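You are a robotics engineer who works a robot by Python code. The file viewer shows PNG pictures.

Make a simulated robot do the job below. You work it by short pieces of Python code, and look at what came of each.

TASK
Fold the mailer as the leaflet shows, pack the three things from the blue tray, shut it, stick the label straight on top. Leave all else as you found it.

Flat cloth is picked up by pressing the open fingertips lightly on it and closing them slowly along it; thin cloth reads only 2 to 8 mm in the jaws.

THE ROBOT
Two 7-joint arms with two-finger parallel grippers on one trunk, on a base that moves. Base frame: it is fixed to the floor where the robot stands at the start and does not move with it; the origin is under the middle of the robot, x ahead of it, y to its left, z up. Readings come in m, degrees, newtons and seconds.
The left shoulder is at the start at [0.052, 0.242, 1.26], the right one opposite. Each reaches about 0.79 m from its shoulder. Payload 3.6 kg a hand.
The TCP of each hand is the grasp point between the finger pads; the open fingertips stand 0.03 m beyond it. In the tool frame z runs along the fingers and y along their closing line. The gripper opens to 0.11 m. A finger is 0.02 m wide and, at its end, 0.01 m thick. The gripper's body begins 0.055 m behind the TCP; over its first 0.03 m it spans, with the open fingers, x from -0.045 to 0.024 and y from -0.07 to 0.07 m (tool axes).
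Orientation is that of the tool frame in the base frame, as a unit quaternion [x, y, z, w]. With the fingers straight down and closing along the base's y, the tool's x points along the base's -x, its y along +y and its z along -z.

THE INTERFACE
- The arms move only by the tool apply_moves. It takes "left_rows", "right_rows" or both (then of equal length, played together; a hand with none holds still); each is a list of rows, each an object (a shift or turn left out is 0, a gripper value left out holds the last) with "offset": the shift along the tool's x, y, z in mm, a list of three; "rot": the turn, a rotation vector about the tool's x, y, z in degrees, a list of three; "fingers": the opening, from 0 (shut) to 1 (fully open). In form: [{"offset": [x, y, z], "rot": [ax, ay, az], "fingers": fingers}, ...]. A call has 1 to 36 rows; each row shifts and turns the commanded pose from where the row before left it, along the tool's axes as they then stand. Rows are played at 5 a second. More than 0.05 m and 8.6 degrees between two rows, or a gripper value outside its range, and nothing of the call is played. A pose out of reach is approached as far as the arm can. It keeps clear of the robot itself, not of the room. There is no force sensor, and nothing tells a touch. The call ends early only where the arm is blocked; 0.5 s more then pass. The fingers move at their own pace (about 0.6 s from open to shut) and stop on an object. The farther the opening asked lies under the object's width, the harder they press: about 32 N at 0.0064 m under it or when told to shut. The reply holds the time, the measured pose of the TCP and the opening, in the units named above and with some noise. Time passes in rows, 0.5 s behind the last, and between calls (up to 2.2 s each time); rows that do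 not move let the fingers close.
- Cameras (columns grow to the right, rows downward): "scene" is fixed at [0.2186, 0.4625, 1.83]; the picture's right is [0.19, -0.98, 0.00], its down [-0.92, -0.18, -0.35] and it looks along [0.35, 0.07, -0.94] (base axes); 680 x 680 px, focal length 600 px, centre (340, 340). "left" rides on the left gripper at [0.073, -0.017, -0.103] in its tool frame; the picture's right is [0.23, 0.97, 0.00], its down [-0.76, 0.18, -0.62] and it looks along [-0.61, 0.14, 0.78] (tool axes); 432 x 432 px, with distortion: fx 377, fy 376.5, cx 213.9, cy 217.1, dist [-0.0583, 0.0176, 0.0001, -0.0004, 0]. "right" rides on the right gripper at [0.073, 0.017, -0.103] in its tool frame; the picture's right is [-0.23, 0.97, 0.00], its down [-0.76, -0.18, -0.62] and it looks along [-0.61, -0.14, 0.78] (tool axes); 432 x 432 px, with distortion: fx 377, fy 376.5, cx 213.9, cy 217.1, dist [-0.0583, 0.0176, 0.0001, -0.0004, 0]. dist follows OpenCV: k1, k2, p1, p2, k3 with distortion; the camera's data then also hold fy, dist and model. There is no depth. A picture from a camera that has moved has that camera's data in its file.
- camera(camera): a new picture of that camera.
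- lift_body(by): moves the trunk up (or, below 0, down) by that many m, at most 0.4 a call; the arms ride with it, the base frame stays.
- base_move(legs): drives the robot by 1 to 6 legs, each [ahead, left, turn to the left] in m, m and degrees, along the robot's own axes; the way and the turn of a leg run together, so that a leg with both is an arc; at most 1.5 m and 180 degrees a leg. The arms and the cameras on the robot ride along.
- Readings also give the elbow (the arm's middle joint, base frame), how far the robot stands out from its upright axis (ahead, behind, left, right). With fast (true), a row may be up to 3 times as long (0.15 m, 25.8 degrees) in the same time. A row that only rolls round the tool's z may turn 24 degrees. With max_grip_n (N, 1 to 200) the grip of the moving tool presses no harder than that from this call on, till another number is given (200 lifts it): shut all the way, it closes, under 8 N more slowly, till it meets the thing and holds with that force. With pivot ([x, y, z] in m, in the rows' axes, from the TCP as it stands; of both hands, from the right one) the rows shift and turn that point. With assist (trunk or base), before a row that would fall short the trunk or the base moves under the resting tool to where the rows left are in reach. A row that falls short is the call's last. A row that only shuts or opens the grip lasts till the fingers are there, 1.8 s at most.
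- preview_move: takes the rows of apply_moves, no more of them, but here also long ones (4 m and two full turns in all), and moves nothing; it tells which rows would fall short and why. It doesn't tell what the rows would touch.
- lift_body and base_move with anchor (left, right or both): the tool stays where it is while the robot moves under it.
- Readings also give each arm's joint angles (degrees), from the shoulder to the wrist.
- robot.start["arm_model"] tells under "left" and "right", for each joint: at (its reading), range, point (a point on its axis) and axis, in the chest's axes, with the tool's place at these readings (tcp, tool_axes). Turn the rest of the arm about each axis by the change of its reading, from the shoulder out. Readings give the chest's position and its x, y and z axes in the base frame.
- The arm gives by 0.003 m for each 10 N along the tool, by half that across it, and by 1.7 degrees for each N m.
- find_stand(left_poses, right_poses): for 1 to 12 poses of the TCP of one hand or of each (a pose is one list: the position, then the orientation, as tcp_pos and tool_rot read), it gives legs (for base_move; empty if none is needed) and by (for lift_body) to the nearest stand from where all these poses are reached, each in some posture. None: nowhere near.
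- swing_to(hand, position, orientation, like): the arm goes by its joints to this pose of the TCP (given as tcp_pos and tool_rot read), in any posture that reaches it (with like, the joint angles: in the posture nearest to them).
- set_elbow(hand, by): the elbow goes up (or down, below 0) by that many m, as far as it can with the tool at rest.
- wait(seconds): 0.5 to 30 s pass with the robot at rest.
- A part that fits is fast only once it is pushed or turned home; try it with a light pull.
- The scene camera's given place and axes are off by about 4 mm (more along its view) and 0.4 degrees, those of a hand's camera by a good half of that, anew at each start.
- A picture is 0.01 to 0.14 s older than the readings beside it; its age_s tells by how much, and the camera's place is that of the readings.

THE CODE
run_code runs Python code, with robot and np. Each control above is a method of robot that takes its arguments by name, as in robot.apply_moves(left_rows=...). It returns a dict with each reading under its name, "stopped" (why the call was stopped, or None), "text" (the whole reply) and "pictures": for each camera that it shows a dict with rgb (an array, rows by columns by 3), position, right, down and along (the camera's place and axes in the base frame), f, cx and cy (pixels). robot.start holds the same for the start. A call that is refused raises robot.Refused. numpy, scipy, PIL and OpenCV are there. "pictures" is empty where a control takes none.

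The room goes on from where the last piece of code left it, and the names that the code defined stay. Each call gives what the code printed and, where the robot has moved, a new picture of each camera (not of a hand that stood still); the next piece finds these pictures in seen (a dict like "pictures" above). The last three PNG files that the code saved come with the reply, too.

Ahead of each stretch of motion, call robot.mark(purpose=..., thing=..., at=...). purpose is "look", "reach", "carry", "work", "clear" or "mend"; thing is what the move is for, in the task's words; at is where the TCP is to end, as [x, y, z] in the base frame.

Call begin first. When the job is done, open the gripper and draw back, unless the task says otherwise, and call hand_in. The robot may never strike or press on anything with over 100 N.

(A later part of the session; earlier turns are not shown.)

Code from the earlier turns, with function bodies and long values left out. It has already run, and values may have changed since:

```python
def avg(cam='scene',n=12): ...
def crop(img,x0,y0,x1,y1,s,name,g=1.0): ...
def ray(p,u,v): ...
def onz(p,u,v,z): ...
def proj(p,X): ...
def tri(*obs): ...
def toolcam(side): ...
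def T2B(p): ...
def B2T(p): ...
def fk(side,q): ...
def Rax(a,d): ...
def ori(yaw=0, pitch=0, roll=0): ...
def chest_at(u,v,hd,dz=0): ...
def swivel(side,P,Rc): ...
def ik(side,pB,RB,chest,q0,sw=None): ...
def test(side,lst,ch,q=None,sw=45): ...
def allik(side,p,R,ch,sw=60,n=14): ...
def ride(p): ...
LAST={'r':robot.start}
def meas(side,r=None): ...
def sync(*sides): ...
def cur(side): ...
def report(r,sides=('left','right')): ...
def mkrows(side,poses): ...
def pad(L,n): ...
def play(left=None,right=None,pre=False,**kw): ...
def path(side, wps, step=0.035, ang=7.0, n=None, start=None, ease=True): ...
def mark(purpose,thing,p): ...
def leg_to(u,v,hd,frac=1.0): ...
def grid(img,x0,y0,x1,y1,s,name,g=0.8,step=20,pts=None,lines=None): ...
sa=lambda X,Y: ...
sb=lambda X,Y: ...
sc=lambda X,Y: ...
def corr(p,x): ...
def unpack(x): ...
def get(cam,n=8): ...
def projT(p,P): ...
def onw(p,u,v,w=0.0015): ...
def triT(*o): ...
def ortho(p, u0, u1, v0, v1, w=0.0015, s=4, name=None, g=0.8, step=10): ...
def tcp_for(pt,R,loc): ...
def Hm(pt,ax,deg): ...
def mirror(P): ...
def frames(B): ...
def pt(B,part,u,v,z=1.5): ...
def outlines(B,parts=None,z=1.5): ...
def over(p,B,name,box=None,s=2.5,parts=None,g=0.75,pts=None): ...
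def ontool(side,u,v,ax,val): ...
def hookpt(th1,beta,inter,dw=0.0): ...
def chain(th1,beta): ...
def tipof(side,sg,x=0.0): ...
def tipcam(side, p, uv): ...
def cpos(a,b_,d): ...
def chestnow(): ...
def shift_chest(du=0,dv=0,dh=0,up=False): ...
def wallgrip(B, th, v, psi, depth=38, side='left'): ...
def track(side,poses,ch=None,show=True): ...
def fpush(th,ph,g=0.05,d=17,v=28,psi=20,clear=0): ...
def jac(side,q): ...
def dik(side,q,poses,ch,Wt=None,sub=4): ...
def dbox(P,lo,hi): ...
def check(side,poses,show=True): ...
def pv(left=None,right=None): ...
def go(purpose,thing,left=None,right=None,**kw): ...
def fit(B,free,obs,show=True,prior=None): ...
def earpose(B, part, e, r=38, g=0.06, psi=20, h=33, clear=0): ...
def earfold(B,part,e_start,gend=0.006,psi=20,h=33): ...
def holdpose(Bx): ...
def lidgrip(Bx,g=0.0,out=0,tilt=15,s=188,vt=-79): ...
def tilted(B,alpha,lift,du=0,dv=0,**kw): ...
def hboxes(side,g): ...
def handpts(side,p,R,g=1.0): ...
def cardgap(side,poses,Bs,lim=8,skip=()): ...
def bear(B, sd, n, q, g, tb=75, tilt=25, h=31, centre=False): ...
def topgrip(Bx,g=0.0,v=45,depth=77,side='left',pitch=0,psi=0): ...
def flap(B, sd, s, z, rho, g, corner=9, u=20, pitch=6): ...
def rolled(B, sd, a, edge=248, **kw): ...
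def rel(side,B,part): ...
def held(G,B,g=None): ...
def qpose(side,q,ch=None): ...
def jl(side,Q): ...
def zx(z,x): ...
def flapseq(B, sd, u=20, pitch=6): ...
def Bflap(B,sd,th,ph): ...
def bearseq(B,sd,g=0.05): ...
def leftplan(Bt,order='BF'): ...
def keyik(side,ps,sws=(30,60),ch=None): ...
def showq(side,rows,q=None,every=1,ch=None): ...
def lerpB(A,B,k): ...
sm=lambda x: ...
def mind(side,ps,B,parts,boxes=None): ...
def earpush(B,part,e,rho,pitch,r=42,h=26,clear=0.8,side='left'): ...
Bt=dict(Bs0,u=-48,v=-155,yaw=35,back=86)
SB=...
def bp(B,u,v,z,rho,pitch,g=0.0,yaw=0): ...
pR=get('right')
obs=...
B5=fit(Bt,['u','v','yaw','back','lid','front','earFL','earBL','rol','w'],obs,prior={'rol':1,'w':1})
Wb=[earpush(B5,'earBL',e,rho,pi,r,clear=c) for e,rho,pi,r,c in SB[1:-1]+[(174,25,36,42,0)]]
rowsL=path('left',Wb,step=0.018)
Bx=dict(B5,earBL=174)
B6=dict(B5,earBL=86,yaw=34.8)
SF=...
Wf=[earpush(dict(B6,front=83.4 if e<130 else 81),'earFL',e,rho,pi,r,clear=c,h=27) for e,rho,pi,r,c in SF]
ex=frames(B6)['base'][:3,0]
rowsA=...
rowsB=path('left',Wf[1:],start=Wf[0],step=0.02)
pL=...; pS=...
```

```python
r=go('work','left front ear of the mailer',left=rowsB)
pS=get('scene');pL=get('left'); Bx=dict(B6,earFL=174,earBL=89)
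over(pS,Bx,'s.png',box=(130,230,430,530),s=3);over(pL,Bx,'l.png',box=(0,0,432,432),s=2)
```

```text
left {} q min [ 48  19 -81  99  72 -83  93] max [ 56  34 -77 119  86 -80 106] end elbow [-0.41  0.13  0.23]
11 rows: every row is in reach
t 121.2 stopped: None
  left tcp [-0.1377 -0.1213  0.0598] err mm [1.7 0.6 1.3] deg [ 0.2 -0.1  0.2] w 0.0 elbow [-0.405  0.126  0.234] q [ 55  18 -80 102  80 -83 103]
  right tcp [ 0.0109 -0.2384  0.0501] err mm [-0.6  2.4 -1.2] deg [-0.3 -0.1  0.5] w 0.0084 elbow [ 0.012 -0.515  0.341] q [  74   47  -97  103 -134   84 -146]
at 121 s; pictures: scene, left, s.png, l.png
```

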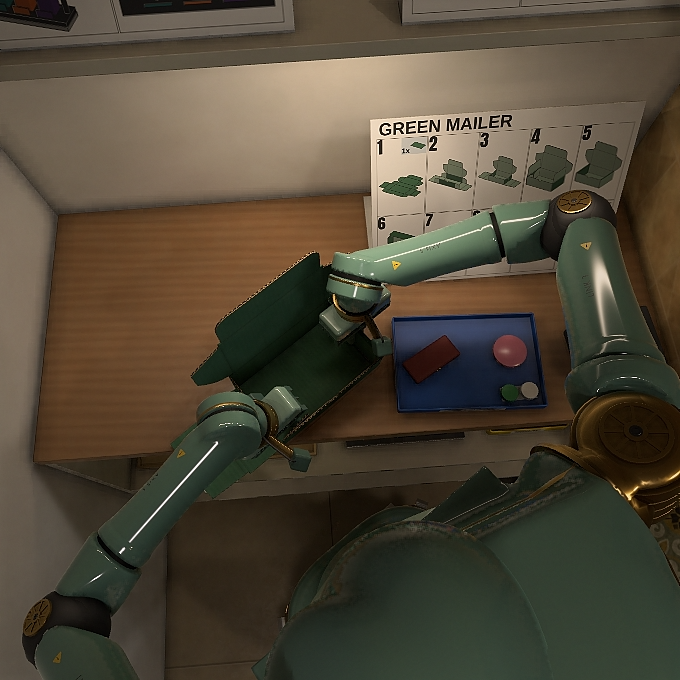

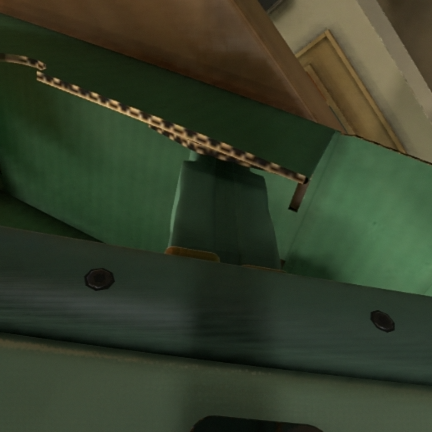

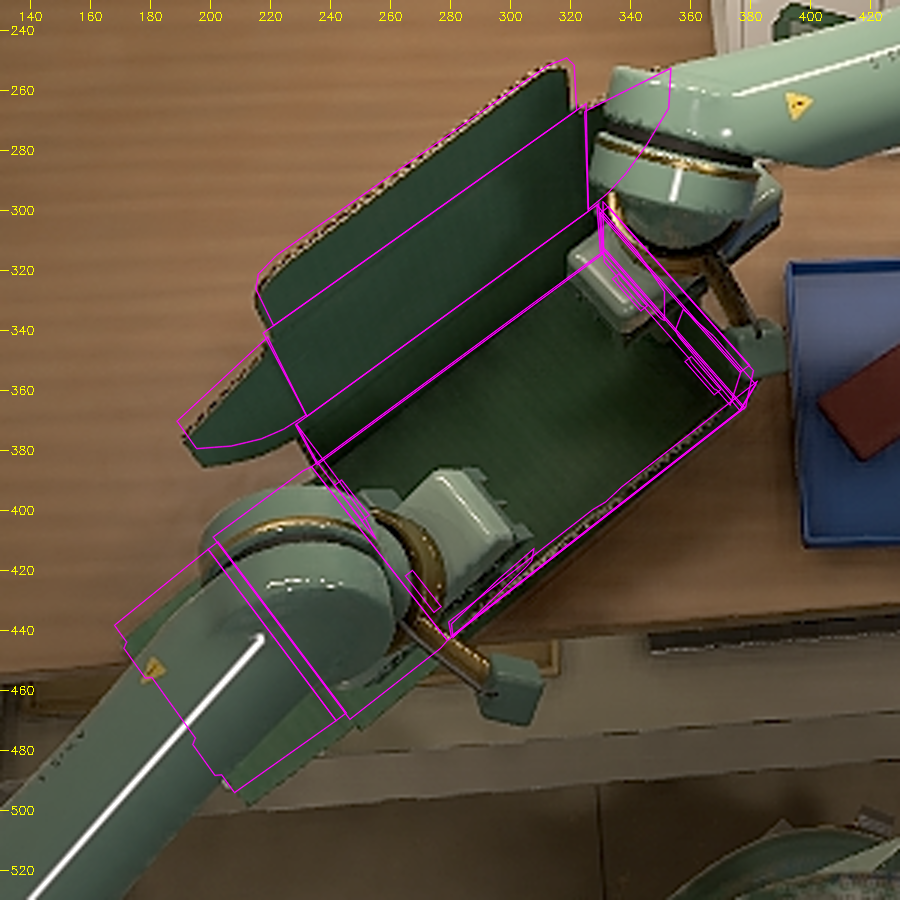

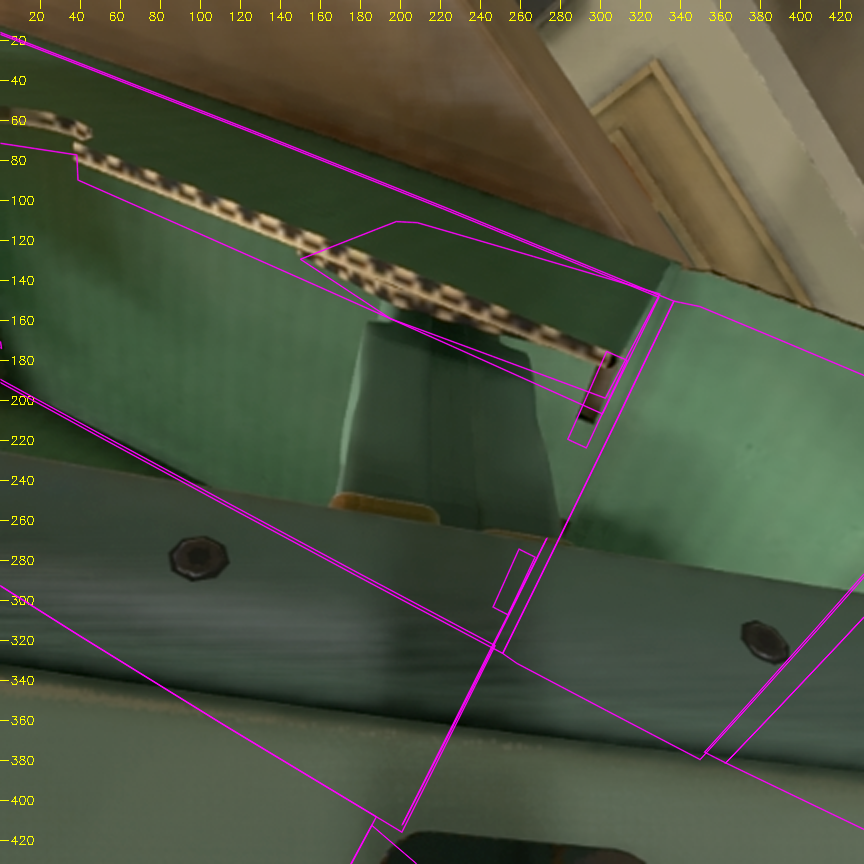

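```python
B7=dict(B5,earFL=90,earBL=89,yaw=35.3)
pre=flap(B7,1,264,-8,42,0,u=-8,pitch=0)
rowsA=path('left',[bp(B7,-35,74,52,-25,0),bp(B7,-18,100,86,-27,0),bp(B7,-10,190,70,-34,0),flap(B7,1,258,22,40,0,u=-8,pitch=0),pre])
cardgap('left',rowsA,B7,lim=10)
r=go('reach','left side flap of the mailer',left=rowsA)
pS=get('scene');pL=get('left')
over(pS,B7,'s.png',box=(130,230,430,530),s=3);over(pL,B7,'l.png',box=(0,0,432,432),s=2)
```

```text
left ('F+', 'earFL') [(0, 6.5), (1, 9.3)]
left {'Lwall': (0.035, 7, 5)} q min [ 38  19 -79  94  82 -85  41] max [ 61  50 -60 108 108 -62 101] end elbow [-0.57  0.19  0.24]
11 rows: every row is in reach
t 123.8 stopped: None
  left tcp [-0.223   0.0804  0.0157] err mm [ 0.1 -0.6  1.2] deg [-0.1 -0.1  0. ] w 0.0 elbow [-0.57   0.185  0.248] q [ 38  49 -61  94 109 -62  41]
  right tcp [ 0.0115 -0.238   0.0501] err mm [ 0.   2.8 -1.2] deg [-0.3 -0.2 -0. ] w 0.0083 elbow [ 0.012 -0.515  0.341] q [  74   47  -97  103 -134   84 -145]
at 124 s; pictures: scene, left, s.png, l.png
```

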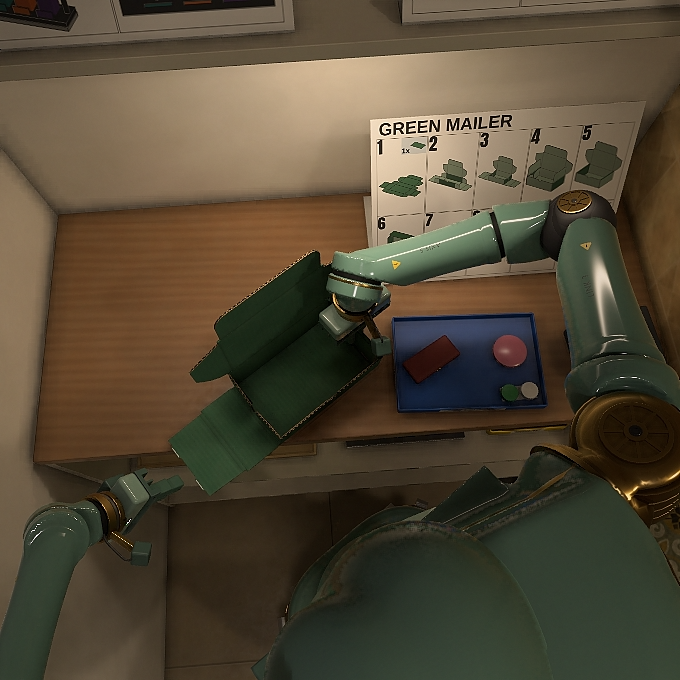

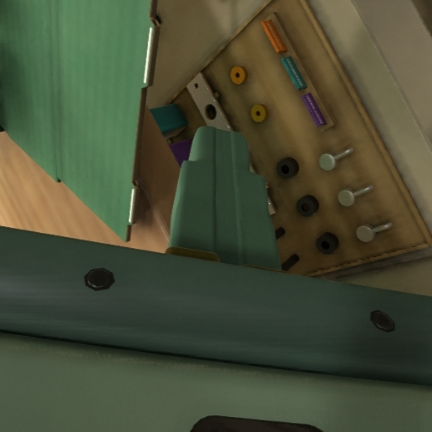

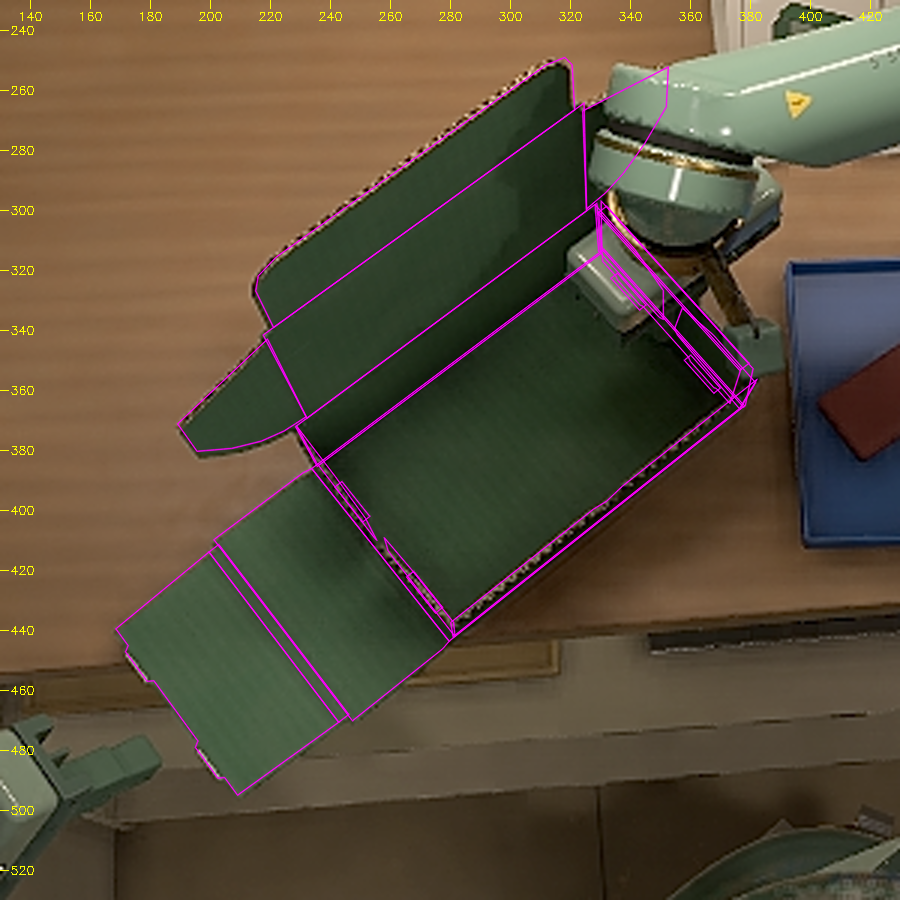

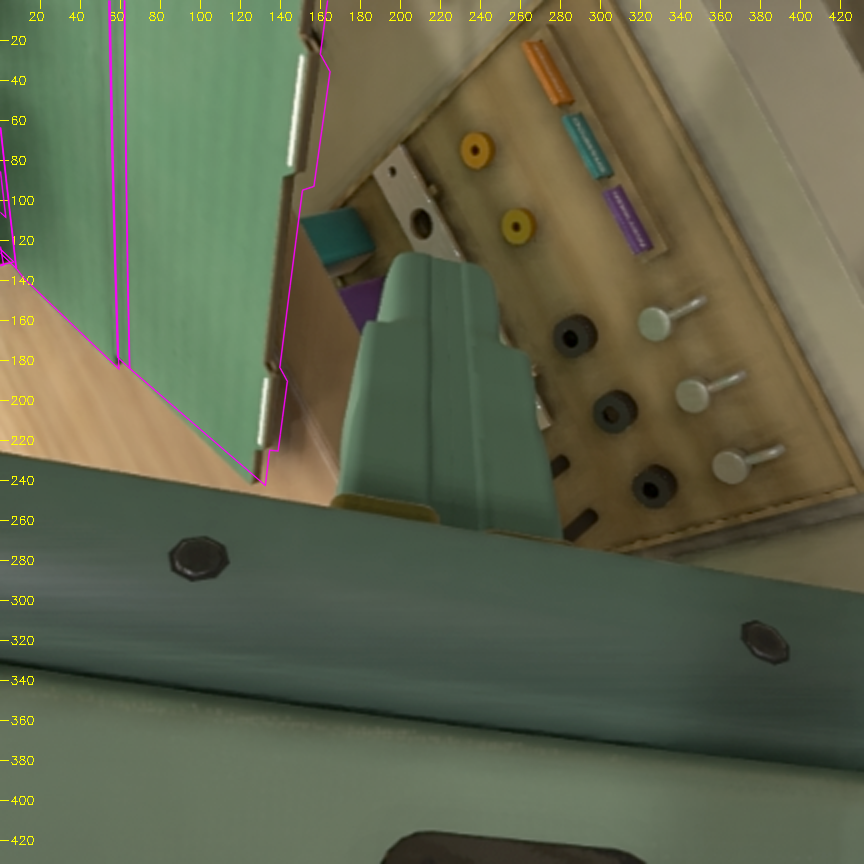

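```python
def flapseq2(B,sd,u=-8,pitch=0):
    L=[]; cs=lambda a:(np.cos(np.radians(a)),np.sin(np.radians(a)))
    for th,d in ((0.5,21),(12,22),(24,22),(36,22),(48,22)):
        rho=42; c,s=cs(th); E=np.array([107.7+139*c+s,0.75+139*s-c]); P=E-d*np.array([np.sin(np.radians(rho)),np.cos(np.radians(rho))])
        L.append((flap(B,sd,*P,rho,max(0,(th-24)*0.7),9,u,pitch),th,th))
    for th,r,g in ((62,115,30),(76,114,42),(90,113,52)):
        c,s=cs(th); L.append((flap(B,sd,108.7+r*c+s,0.75+r*s-c,42,g,9,u,pitch),th,th))
    for ph,r,rho,g in ((110,41,42,55),(130,41,42,58),(150,41,42,60),(170,41,41,64),(190,42,37,62),(210,44,29,53),(228,46,20,42)):
        al=90+min(90,(ph-90)*0.5); top=np.array([108.0,67.05])+6.7*np.array(cs(al)); c,s=cs(ph); P=top+r*np.array([c,s])+np.array([s,-c])
        yy=np.array([-np.cos(np.radians(rho)),np.sin(np.radians(rho))]); corner=9 if yy@np.array([s,-c])<0 else 0
        L.append((flap(B,sd,*P,rho,g,corner,u,pitch),90,ph))
    return L
L=flapseq2(B7,1); Fi=np.linalg.inv(frames(B7)['base'])
for ps,th,ph in L[7:]:
    p,R,g=ps; tips=[(Fi@np.r_[(p+R@[0,y,0.03])*1000,1])[:3] for y in (-g*0.055,g*0.055)]
    print(th,ph,'inner pad tip',tips[0].round(0),'outer',tips[1].round(0))
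rowsL=path('left',[l[0] for l in L],step=0.016,ang=6)
cardgap('left',[l[0] for l in L],[Bflap(B7,1,l[1],l[2]) for l in L],lim=10,skip=('innL','outL','spL'))
r=go('work','left side wall of the mailer',left=rowsL)
if r:
    pS=get('scene');pL=get('left');pR=get('right'); Bx=Bflap(B7,1,90,228)
    over(pS,Bx,'s.png',box=(130,230,430,530),s=3);over(pL,Bx,'l.png',box=(0,0,432,432),s=2)
```

```text
90 90 inner pad tip [ -8. 116. 108.] outer [ -8. 155.  73.]
90 110 inner pad tip [ -8. 100. 106.] outer [ -8. 141.  70.]
90 130 inner pad tip [-8. 87. 99.] outer [ -8. 130.  61.]
90 150 inner pad tip [-8. 70. 94.] outer [ -8. 114.  54.]
90 170 inner pad tip [-8. 63. 80.] outer [ -8. 112.  38.]
90 190 inner pad tip [-8. 61. 65.] outer [ -8. 111.  28.]
90 210 inner pad tip [-8. 64. 49.] outer [ -8. 110.  24.]
90 228 inner pad tip [-8. 70. 36.] outer [ -8. 110.  22.]
   left ('f+', 'earFL') [(10, 9.7), (11, 7.3), (12, 6.4), (13, 5.5), (14, 5.2)]
   left ('f+', 'earBL') [(11, 7.3), (12, 6.2), (13, 5.4), (14, 5.2)]
left {'table': (0.052, 2, 22), 'Lwall': (0.037, 8, 5)} q min [ 38  18 -80  93  86 -85  41] max [ 60  47 -62 108 107 -60  97] end elbow [-0.39  0.13  0.26]
22 rows: every row is in reach
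t 128.4 stopped: None
  left tcp [-0.1111 -0.0762  0.0594] err mm [ 1.4 -0.9  0.3] deg [-0.2  0.1  0.2] w 0.0414 elbow [-0.388  0.134  0.258] q [ 61  18 -81  93  88 -85  98]
  right tcp [ 0.0117 -0.2383  0.0501] err mm [ 0.2  2.5 -1.2] deg [-0.9 -0.6 -0. ] w 0.0084 elbow [ 0.013 -0.51   0.339] q [  74   46  -97  103 -134   85 -145]
at 128 s; pictures: scene, left, s.png, l.png
```

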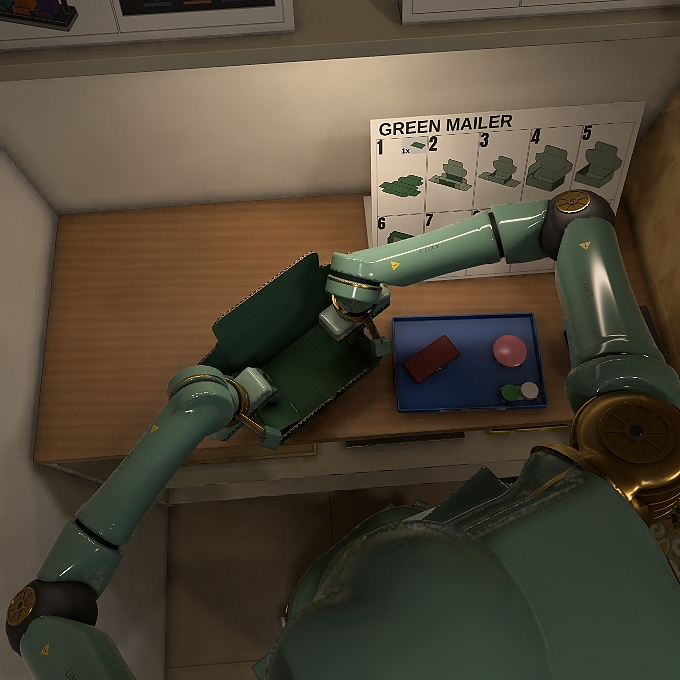

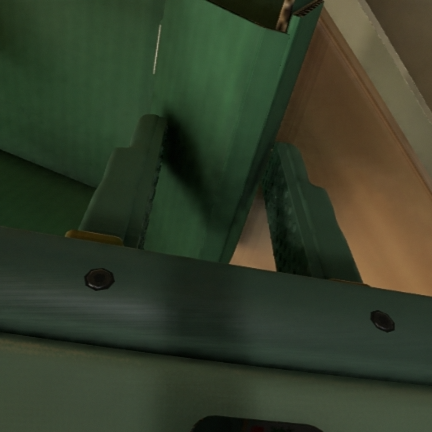

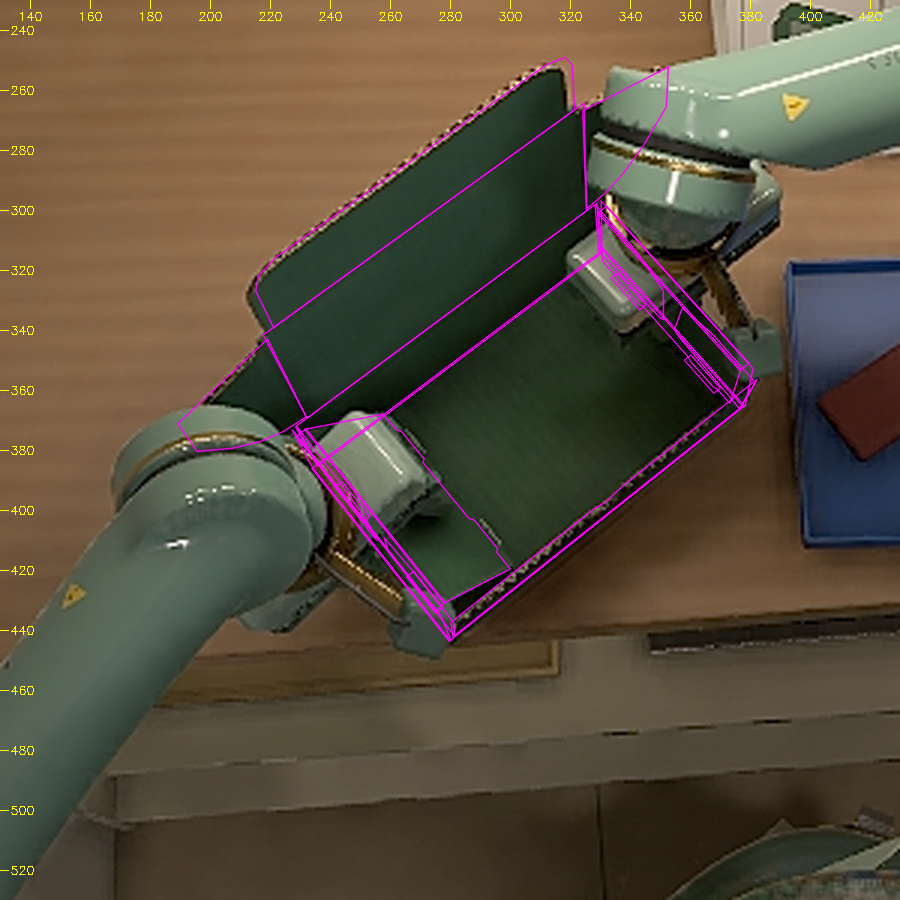

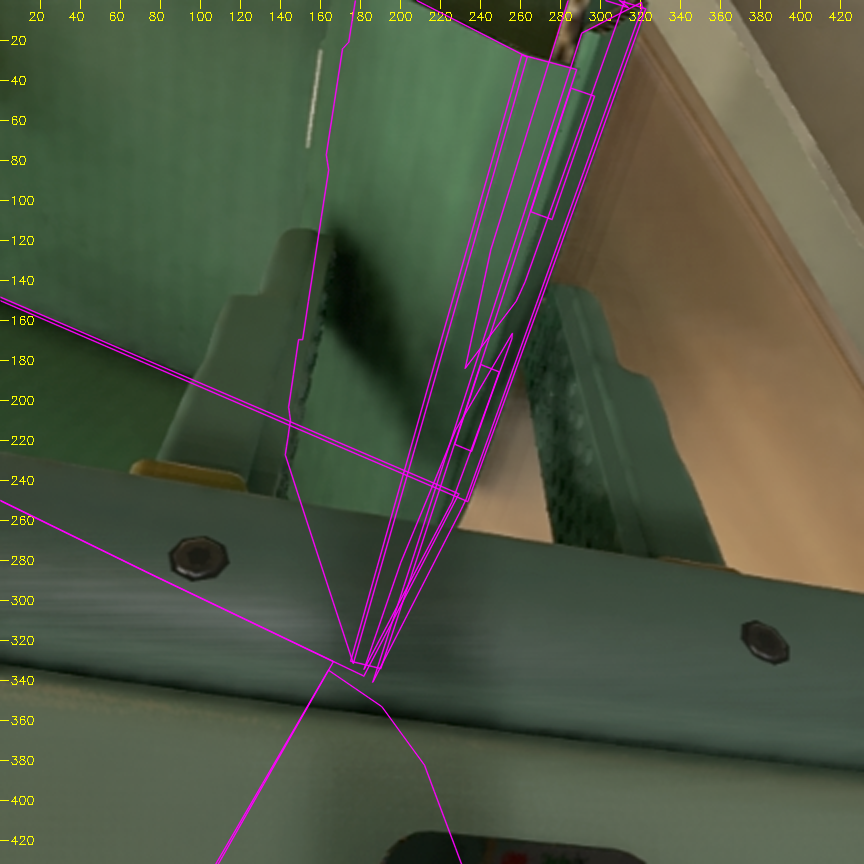

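```python
B8=dict(B7,rol=0.3,w=-0.8)
W=[flap(B8,1,80,28,12,29,0,-8,0),flap(B8,1,89.5,21,6,19.5,0,-8,0),flap(B8,1,96.5,18,2,12.5,0,-8,0),flap(B8,1,100.3,16,0,7.6,0,-8,0)]
rowsL=path('left',W,step=0.008,ang=4.5); rowsL+=[rowsL[-1]]
for ps in rowsL: print(ps[0].round(4),round(ps[2]*110,1))
r=go('work','tabs of the left side wall',left=rowsL)
pS=get('scene');pL=get('left');pR=get('right'); Bx=dict(B8,outL=90,spL=90,innL=90)
over(pS,Bx,'s.png',box=(130,230,430,530),s=3);over(pL,None,'l.png',box=(100,0,380,280),s=3.5,g=0.55);over(pR,None,'r.png',box=(100,0,380,280),s=3.5,g=0.55)
```

```text
[-0.1125 -0.0752  0.0579] 38.9
[-0.1129 -0.0747  0.0554] 32.3
[-0.1135 -0.0739  0.0521] 25.1
[-0.1144 -0.0726  0.0492] 18.3
[-0.1151 -0.0716  0.0473] 11.8
[-0.1152 -0.0714  0.0457] 7.6
[-0.1152 -0.0714  0.0457] 7.6
left {} q min [  61    8  -90   84   88 -101   98] max [ 67  17 -81  92  94 -86 109] end elbow [-0.34  0.1   0.28]
7 rows: every row is in reach
t 129.9 stopped: None
  left tcp [-0.1146 -0.0725  0.0525] err mm [ 0.6 -1.1  6.7] deg [ 0.2 -0.1 -0. ] w 0.0091 elbow [-0.337  0.105  0.283] q [  68    8  -90   85   95 -102  110]
  right tcp [ 0.0121 -0.2399  0.0498] err mm [ 0.7  0.9 -1.5] deg [-0.9 -0.7 -0.2] w 0.0084 elbow [ 0.008 -0.511  0.339] q [  74   46  -97  103 -134   85 -145]
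at 130 s; pictures: scene, left, s.png, l.png, r.png
```

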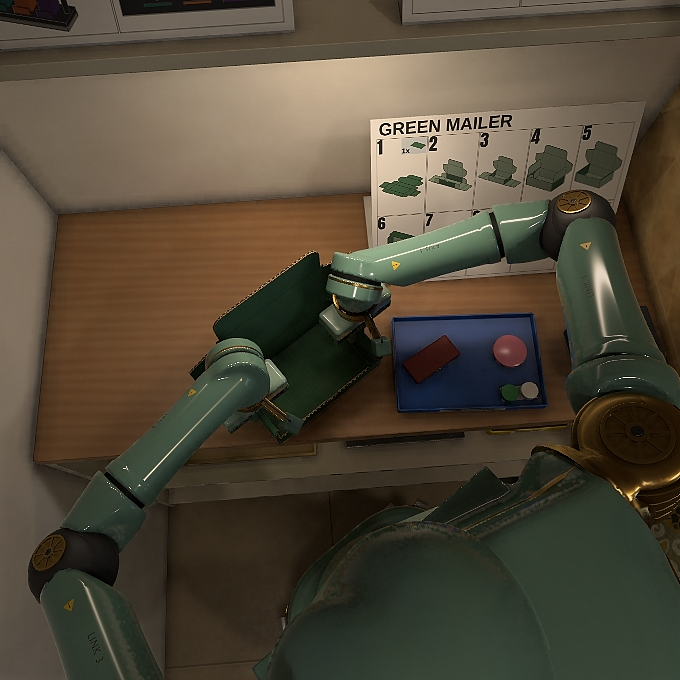

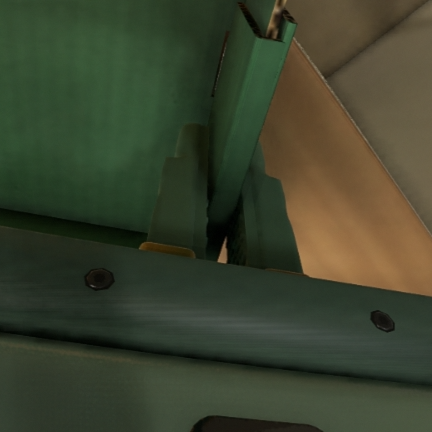

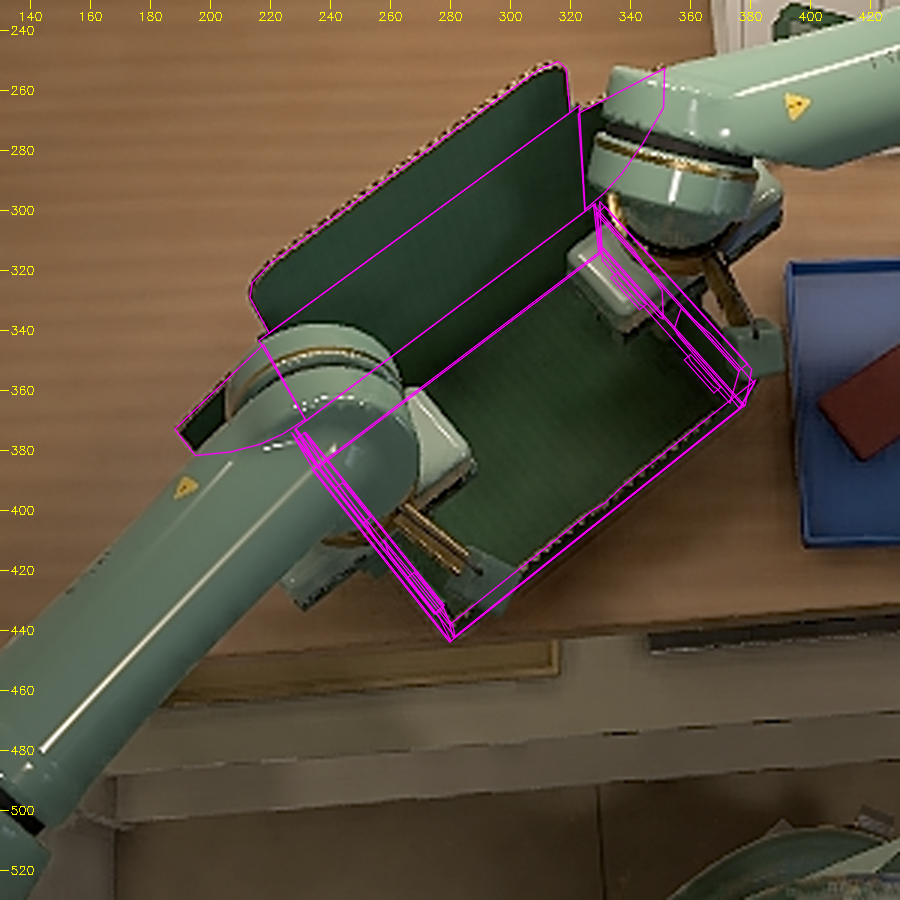

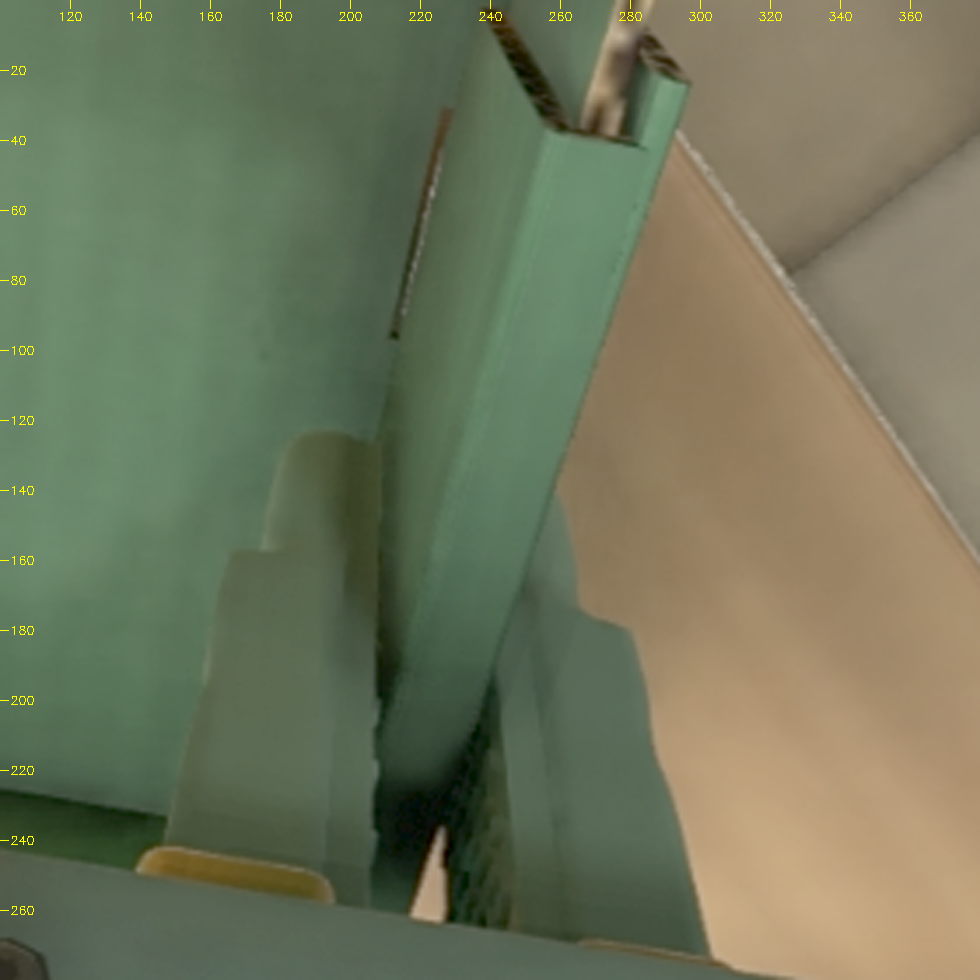

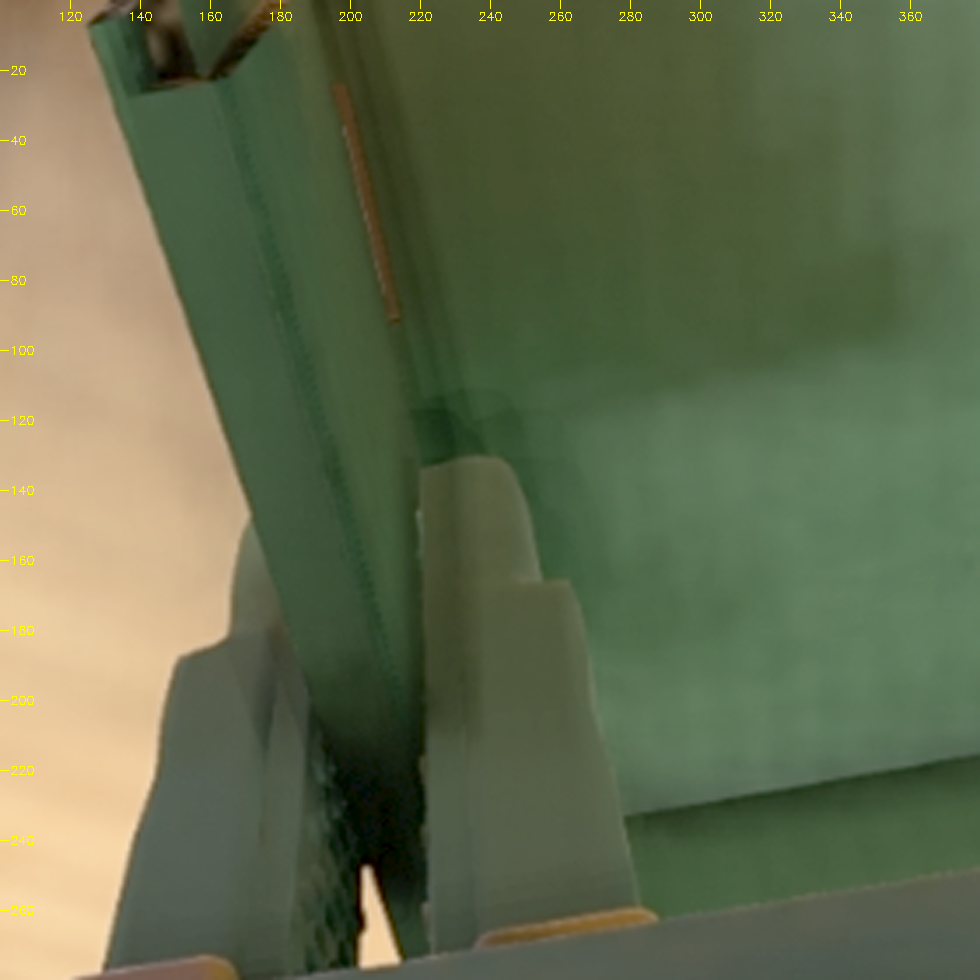

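```python
print({k:v for k,v in LAST['r'].items() if k not in('pictures','text') and ('stand' in k or 'robot' in k or 'chest' in k)})
def wingpose(B,sd,n,q,g,a=75,tilt=30,centre=False):
    # front finger's back face n mm in front of the lid, leading tip corner q mm outside the wing's hinge; camera on the hinge side
    F=frames(B)['lid']; t=np.radians(tilt); z=F[:3,:3]@[-np.sin(t),-sd*np.cos(t),0]; x=-(F[:3,:3]@[np.cos(t),-sd*np.sin(t),0]); R=np.c_[x,np.cross(z,x),z]
    nn=n if centre else n-9-g*500
    tip=(F@[130+a,sd*(97+q+10*np.sin(t)),0.75+nn,1])[:3]/1000; return (tip-0.03*z,R,g/0.11)
def wingseq(B,sd,g=0.052):
    W=[wingpose(B,sd,-4,42,g,62)];E=[0]
    for e,a in ((20,60),(45,62),(70,68),(90,74)): W.append(wingpose(B,sd,43*np.sin(np.radians(e)),43*np.cos(np.radians(e)),g,a)); E.append(e)
    for e,a in ((112,80),(135,84)): W.append(wingpose(B,sd,40*np.sin(np.radians(e))+9,40*np.cos(np.radians(e)),g,a)); E.append(e)
    for q,gg,e in ((-33,0.036,150),(-35,0.018,165),(-35,0.0,176)): W.append(wingpose(B,sd,1,q,gg,86,centre=True)); E.append(e)
    return W,E
B9=dict(B8,outL=90,spL=90,innL=90,u=-48.5,v=-152.5); B10=dict(B9,u=-28.5,v=-150.5)
dv=np.array([0.02,0.002,0])
pl,Rl=cur('left'); pr,Rr=cur('right')
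l1=(pl+dv+[0,0,0.006],Rl,7.6/110); r1=(pr+dv+[0,0,-0.001],Rr)
rowsL0=path('left',[l1],n=3); rowsR0=path('right',[r1],n=3)
Ww,Ew=wingseq(B10,1); W0=wingpose(B10,1,-14,46,0.045,62)
l2=(l1[0]+[0,0,0.004],Rl,0.28)
via=[bp(B10,-10,108,80,-4,0,0.3),bp(B10,-5,175,120,-18,8,0.3,yaw=-25),wingpose(B10,1,25,95,0.04,75,tilt=48),wingpose(B10,1,-14,78,0.045,66,tilt=36),W0]
rowsL1=[l2]+path('left',via,start=l2,ang=8.2)
qe=showq('left',rowsL0+rowsL1,every=2); cardgap('left',rowsL1,B10,lim=10)
rest=path('left',Ww[1:],start=W0,step=0.02); qe=showq('left',rest,qe,3); cardgap('left',Ww,[dict(B10,wingL=e) for e in Ew],lim=10,skip=('wingL',))
low=[wingpose(dict(B10,lid=92-al),1,1,-35,0.0,86,centre=True) for al in range(90,15,-7)]; showq('left',low,qe,2); cardgap('left',low,[dict(B10,lid=92-al,wingL=176,wingR=90,tuck=100) for al in range(90,15,-7)],lim=14,skip=('wingL','lid'))
check('left',rowsL0+rowsL1+rest+low)
```

```text
{'robot x, y, heading': [0.1455, 0.3393, 49.9], 'stands out': [0.484, 0.302, 0.314, 0.517], 'chest position': [0.1681, 0.363, 1.2599], 'chest axes': [[0.6412, 0.7622, -0.0887], [-0.7652, 0.6437, 0.0003], [0.0573, 0.0677, 0.9961]]}
0 [-0.109 -0.071  0.048] [  67.    8.  -89.   83.   94. -101.  109.] sw 74 E [-0.34  0.1   0.28]
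2 [-0.095 -0.069  0.052] [  68.    6.  -88.   79.   95. -101.  107.] sw 74 E [-0.33  0.09  0.29]
4 [-0.096 -0.069  0.072] [  70.    7.  -88.   82.   98. -103.  108.] sw 74 E [-0.33  0.1   0.29]
6 [-0.105 -0.062  0.12 ] [  73.   13.  -84.   92.  101. -103.  106.] sw 74 E [-0.35  0.13  0.31]
8 [-0.131 -0.024  0.142] [ 69.  26. -77. 103. 102. -99.  87.] sw 71 E [-0.4   0.17  0.31]
10 [-0.138  0.006  0.151] [ 65.  32. -70. 105. 103. -95.  64.] sw 69 E [-0.44  0.19  0.3 ]
12 [-0.134  0.025  0.157] [ 61.  35. -65. 104. 102. -91.  42.] sw 66 E [-0.46  0.19  0.29]
14 [-0.126  0.041  0.161] [ 58.  36. -60. 102. 103. -87.  20.] sw 64 E [-0.47  0.19  0.28]
16 [-0.112  0.055  0.163] [ 56.  35. -55.  96. 108. -86.  -4.] sw 60 E [-0.47  0.19  0.27]
18 [-0.093  0.071  0.164] [ 55.  31. -50.  86. 114. -87. -26.] sw 56 E [-0.45  0.18  0.26]
20 [-0.043  0.071  0.146] [ 53.  21. -43.  67. 120. -84. -45.] sw 47 E [-0.42  0.14  0.24]
21 [-0.037  0.056  0.143] [ 52.  19. -43.  66. 120. -82. -47.] sw 45 E [-0.41  0.13  0.24]
0 [-0.042  0.051  0.142] [ 50.  20. -43.  69. 119. -81. -46.] sw 45 E [-0.42  0.13  0.23]
3 [-0.06   0.005  0.148] [ 46.  23. -45.  83. 113. -75. -39.] sw 46 E [-0.44  0.13  0.22]
6 [-0.033 -0.032  0.165] [ 49.  17. -47.  81. 109. -73. -34.] sw 44 E [-0.41  0.12  0.22]
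7 [-0.028 -0.037  0.167] [ 50.  16. -48.  81. 108. -73. -34.] sw 44 E [-0.41  0.12  0.22]
   left ('f+', 'lid') [(8, 8.0), (9, 0.0)]
   left ('F+', 'lid') [(8, 8.0), (9, 0.0)]
   left ('f-', 'lid') [(8, 10.0), (9, 1.0)]
   left ('F-', 'lid') [(8, 10.0), (9, 1.0)]
0 [-0.027 -0.037  0.167] [ 50.  16. -48.  81. 108. -73. -34.] sw 44 E [-0.41  0.12  0.22]
2 [-0.047 -0.051  0.164] [ 43.  20. -47.  93.  95. -65. -39.] sw 43 E [-0.44  0.11  0.2 ]
4 [-0.066 -0.064  0.155] [ 35.  21. -46. 102.  81. -58. -47.] sw 40 E [-0.47  0.1   0.18]
6 [-0.083 -0.076  0.141] [ 27.  22. -46. 107.  70. -48. -59.] sw 37 E [-0.51  0.09  0.16]
8 [-0.096 -0.085  0.122] [ 21.  23. -47. 108.  62. -35. -76.] sw 35 E [-0.53  0.07  0.15]
10 [-0.105 -0.091  0.1  ] [ 19.  25. -53. 105.  59. -17. -97.] sw 39 E [-0.55  0.07  0.15]
   left ('F+', 'tuck') [(0, 10.2), (1, 10.2), (2, 10.2), (3, 10.2), (4, 10.2), (5, 10.2), (6, 10.2), (7, 10.2), (8, 10.2), (9, 10.2), (10, 10.2)]
   left ('F-', 'tuck') [(0, 7.7), (1, 7.7), (2, 7.7), (3, 7.7), (4, 7.7), (5, 7.7), (6, 7.7), (7, 7.7), (8, 7.7), (9, 7.7), (10, 7.7)]
left {'table': (0.046, 40, 16), 'Lwall': (0.038, 19, 10)} q min [  19    6  -89   66   59 -104  -97] max [ 73  36 -43 108 120 -17 110] end elbow [-0.55  0.07  0.15]
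at 130 s; pictures: none, as the robot has not moved
```

```python
r=go('carry','mailer',left=rowsL0,right=rowsR0)
if r and not r['stopped']:
    r=go('reach','left lid wing of the mailer',left=rowsL1)
    pS=get('scene');pL=get('left')
    over(pS,B10,'s.png',box=(130,200,430,500),s=3);over(pL,B10,'l.png',box=(0,0,432,432),s=2)
```

```text
left {} q min [  67    6  -89   79   94 -101  107] max [  68    8  -88   83   95 -101  109] end elbow [-0.33  0.09  0.29]
right {'leaf1': (0.059, 2, 12), 'leaf2': (0.054, 2, 12)} q min [  74   46  -97   99 -133   83 -149] max [  74   47  -96  102 -132   84 -146] end elbow [ 0.01 -0.51  0.34]
3 rows: every row is in reach
t 131.2 stopped: None
  left tcp [-0.0945 -0.0702  0.0523] err mm [ 0.7 -0.8  0.5] deg [ 0.2 -0.1  0.1] w 0.009 elbow [-0.331  0.093  0.285] q [  68    6  -88   79   95 -101  107]
  right tcp [ 0.033  -0.2354  0.0504] err mm [1.5 3.4 0.1] deg [-0.7 -0.4  0.1] w 0.0084 elbow [ 0.013 -0.509  0.343] q [  75   46  -97   99 -132   84 -149]
left {'Lwall': (0.038, 16, 10)} q min [  52    6  -88   66   96 -104  -47] max [ 73  36 -43 105 120 -82 111] end elbow [-0.42  0.13  0.24]
19 rows: every row is in reach
t 135.5 stopped: None
  left tcp [-0.0356  0.0555  0.144 ] err mm [ 0.9 -0.5  0.6] deg [0.1 0.1 0.1] w 0.0442 elbow [-0.415  0.133  0.236] q [ 52  19 -42  66 119 -82 -47]
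  right tcp [ 0.0332 -0.2355  0.0505] err mm [1.7 3.3 0.2] deg [-0.3 -0.2 -0. ] w 0.0083 elbow [ 0.011 -0.512  0.344] q [  74   46  -97   99 -132   83 -149]
at 135 s; pictures: scene, right, left, s.png, l.png
```

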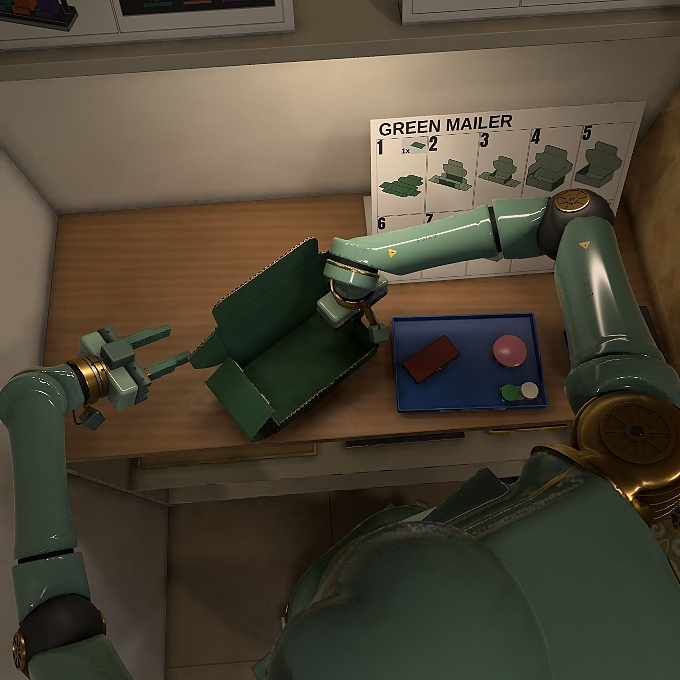

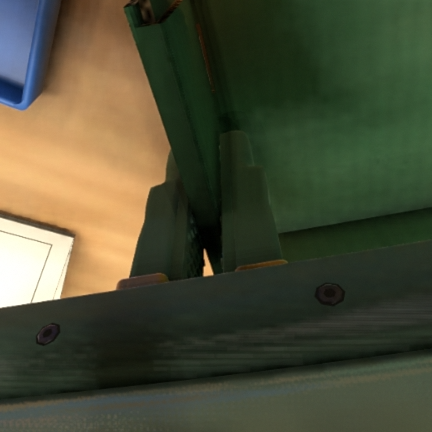

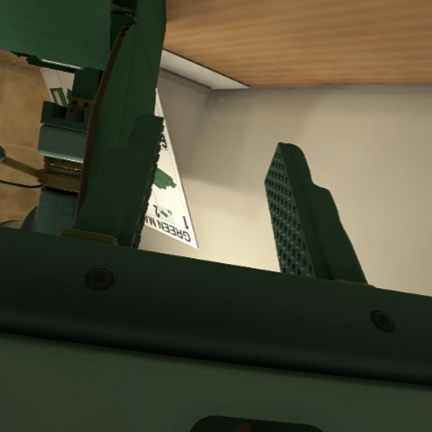

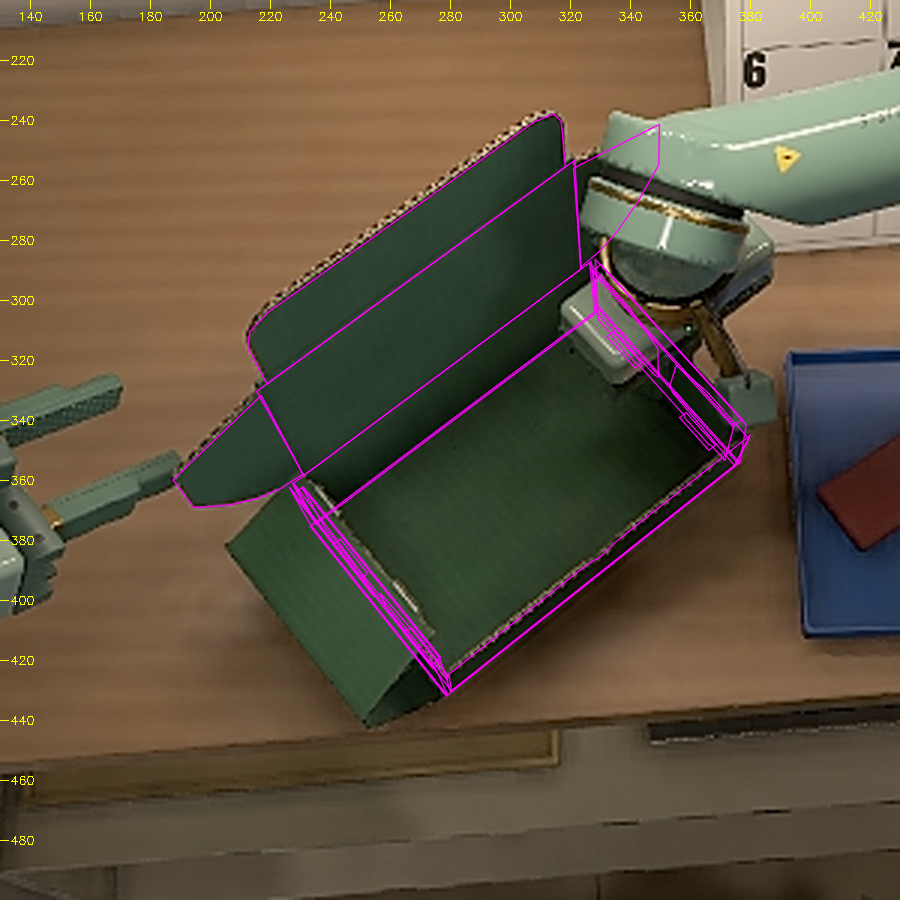

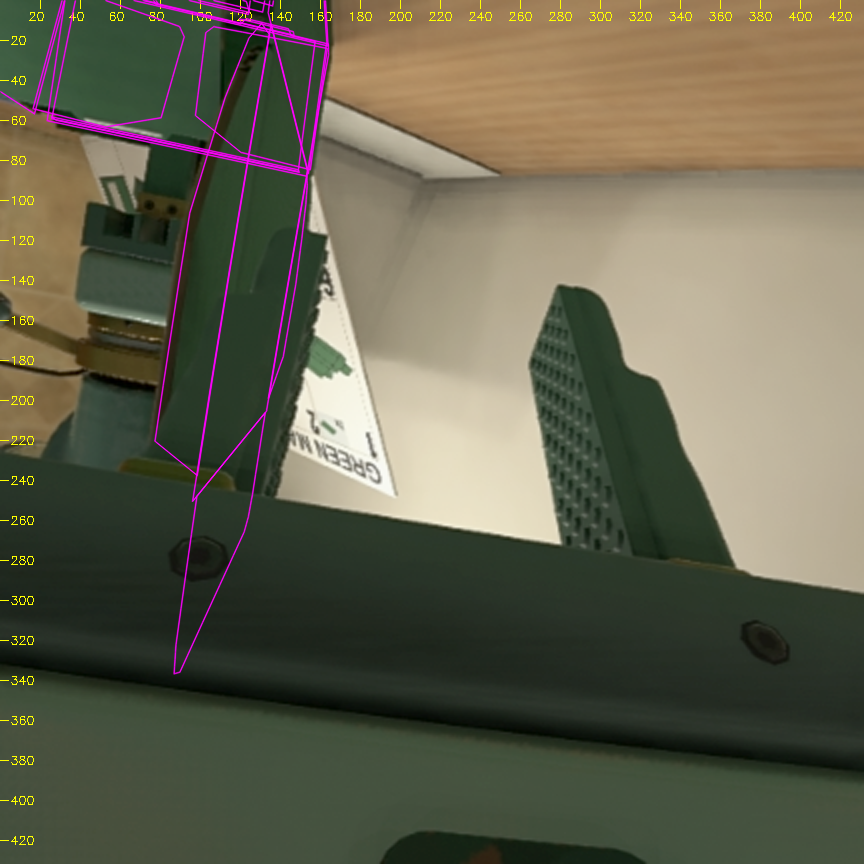

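```python
over(pS,None,'s.png',box=(190,340,310,460),s=8,g=0.55);over(pL,None,'l.png',box=(0,0,200,140),s=5,g=0.55)
pR=get('right');over(pR,None,'r.png',box=(110,0,270,150),s=6,g=0.5)
```

```text
at 135 s; pictures: s.png, l.png, r.png
```

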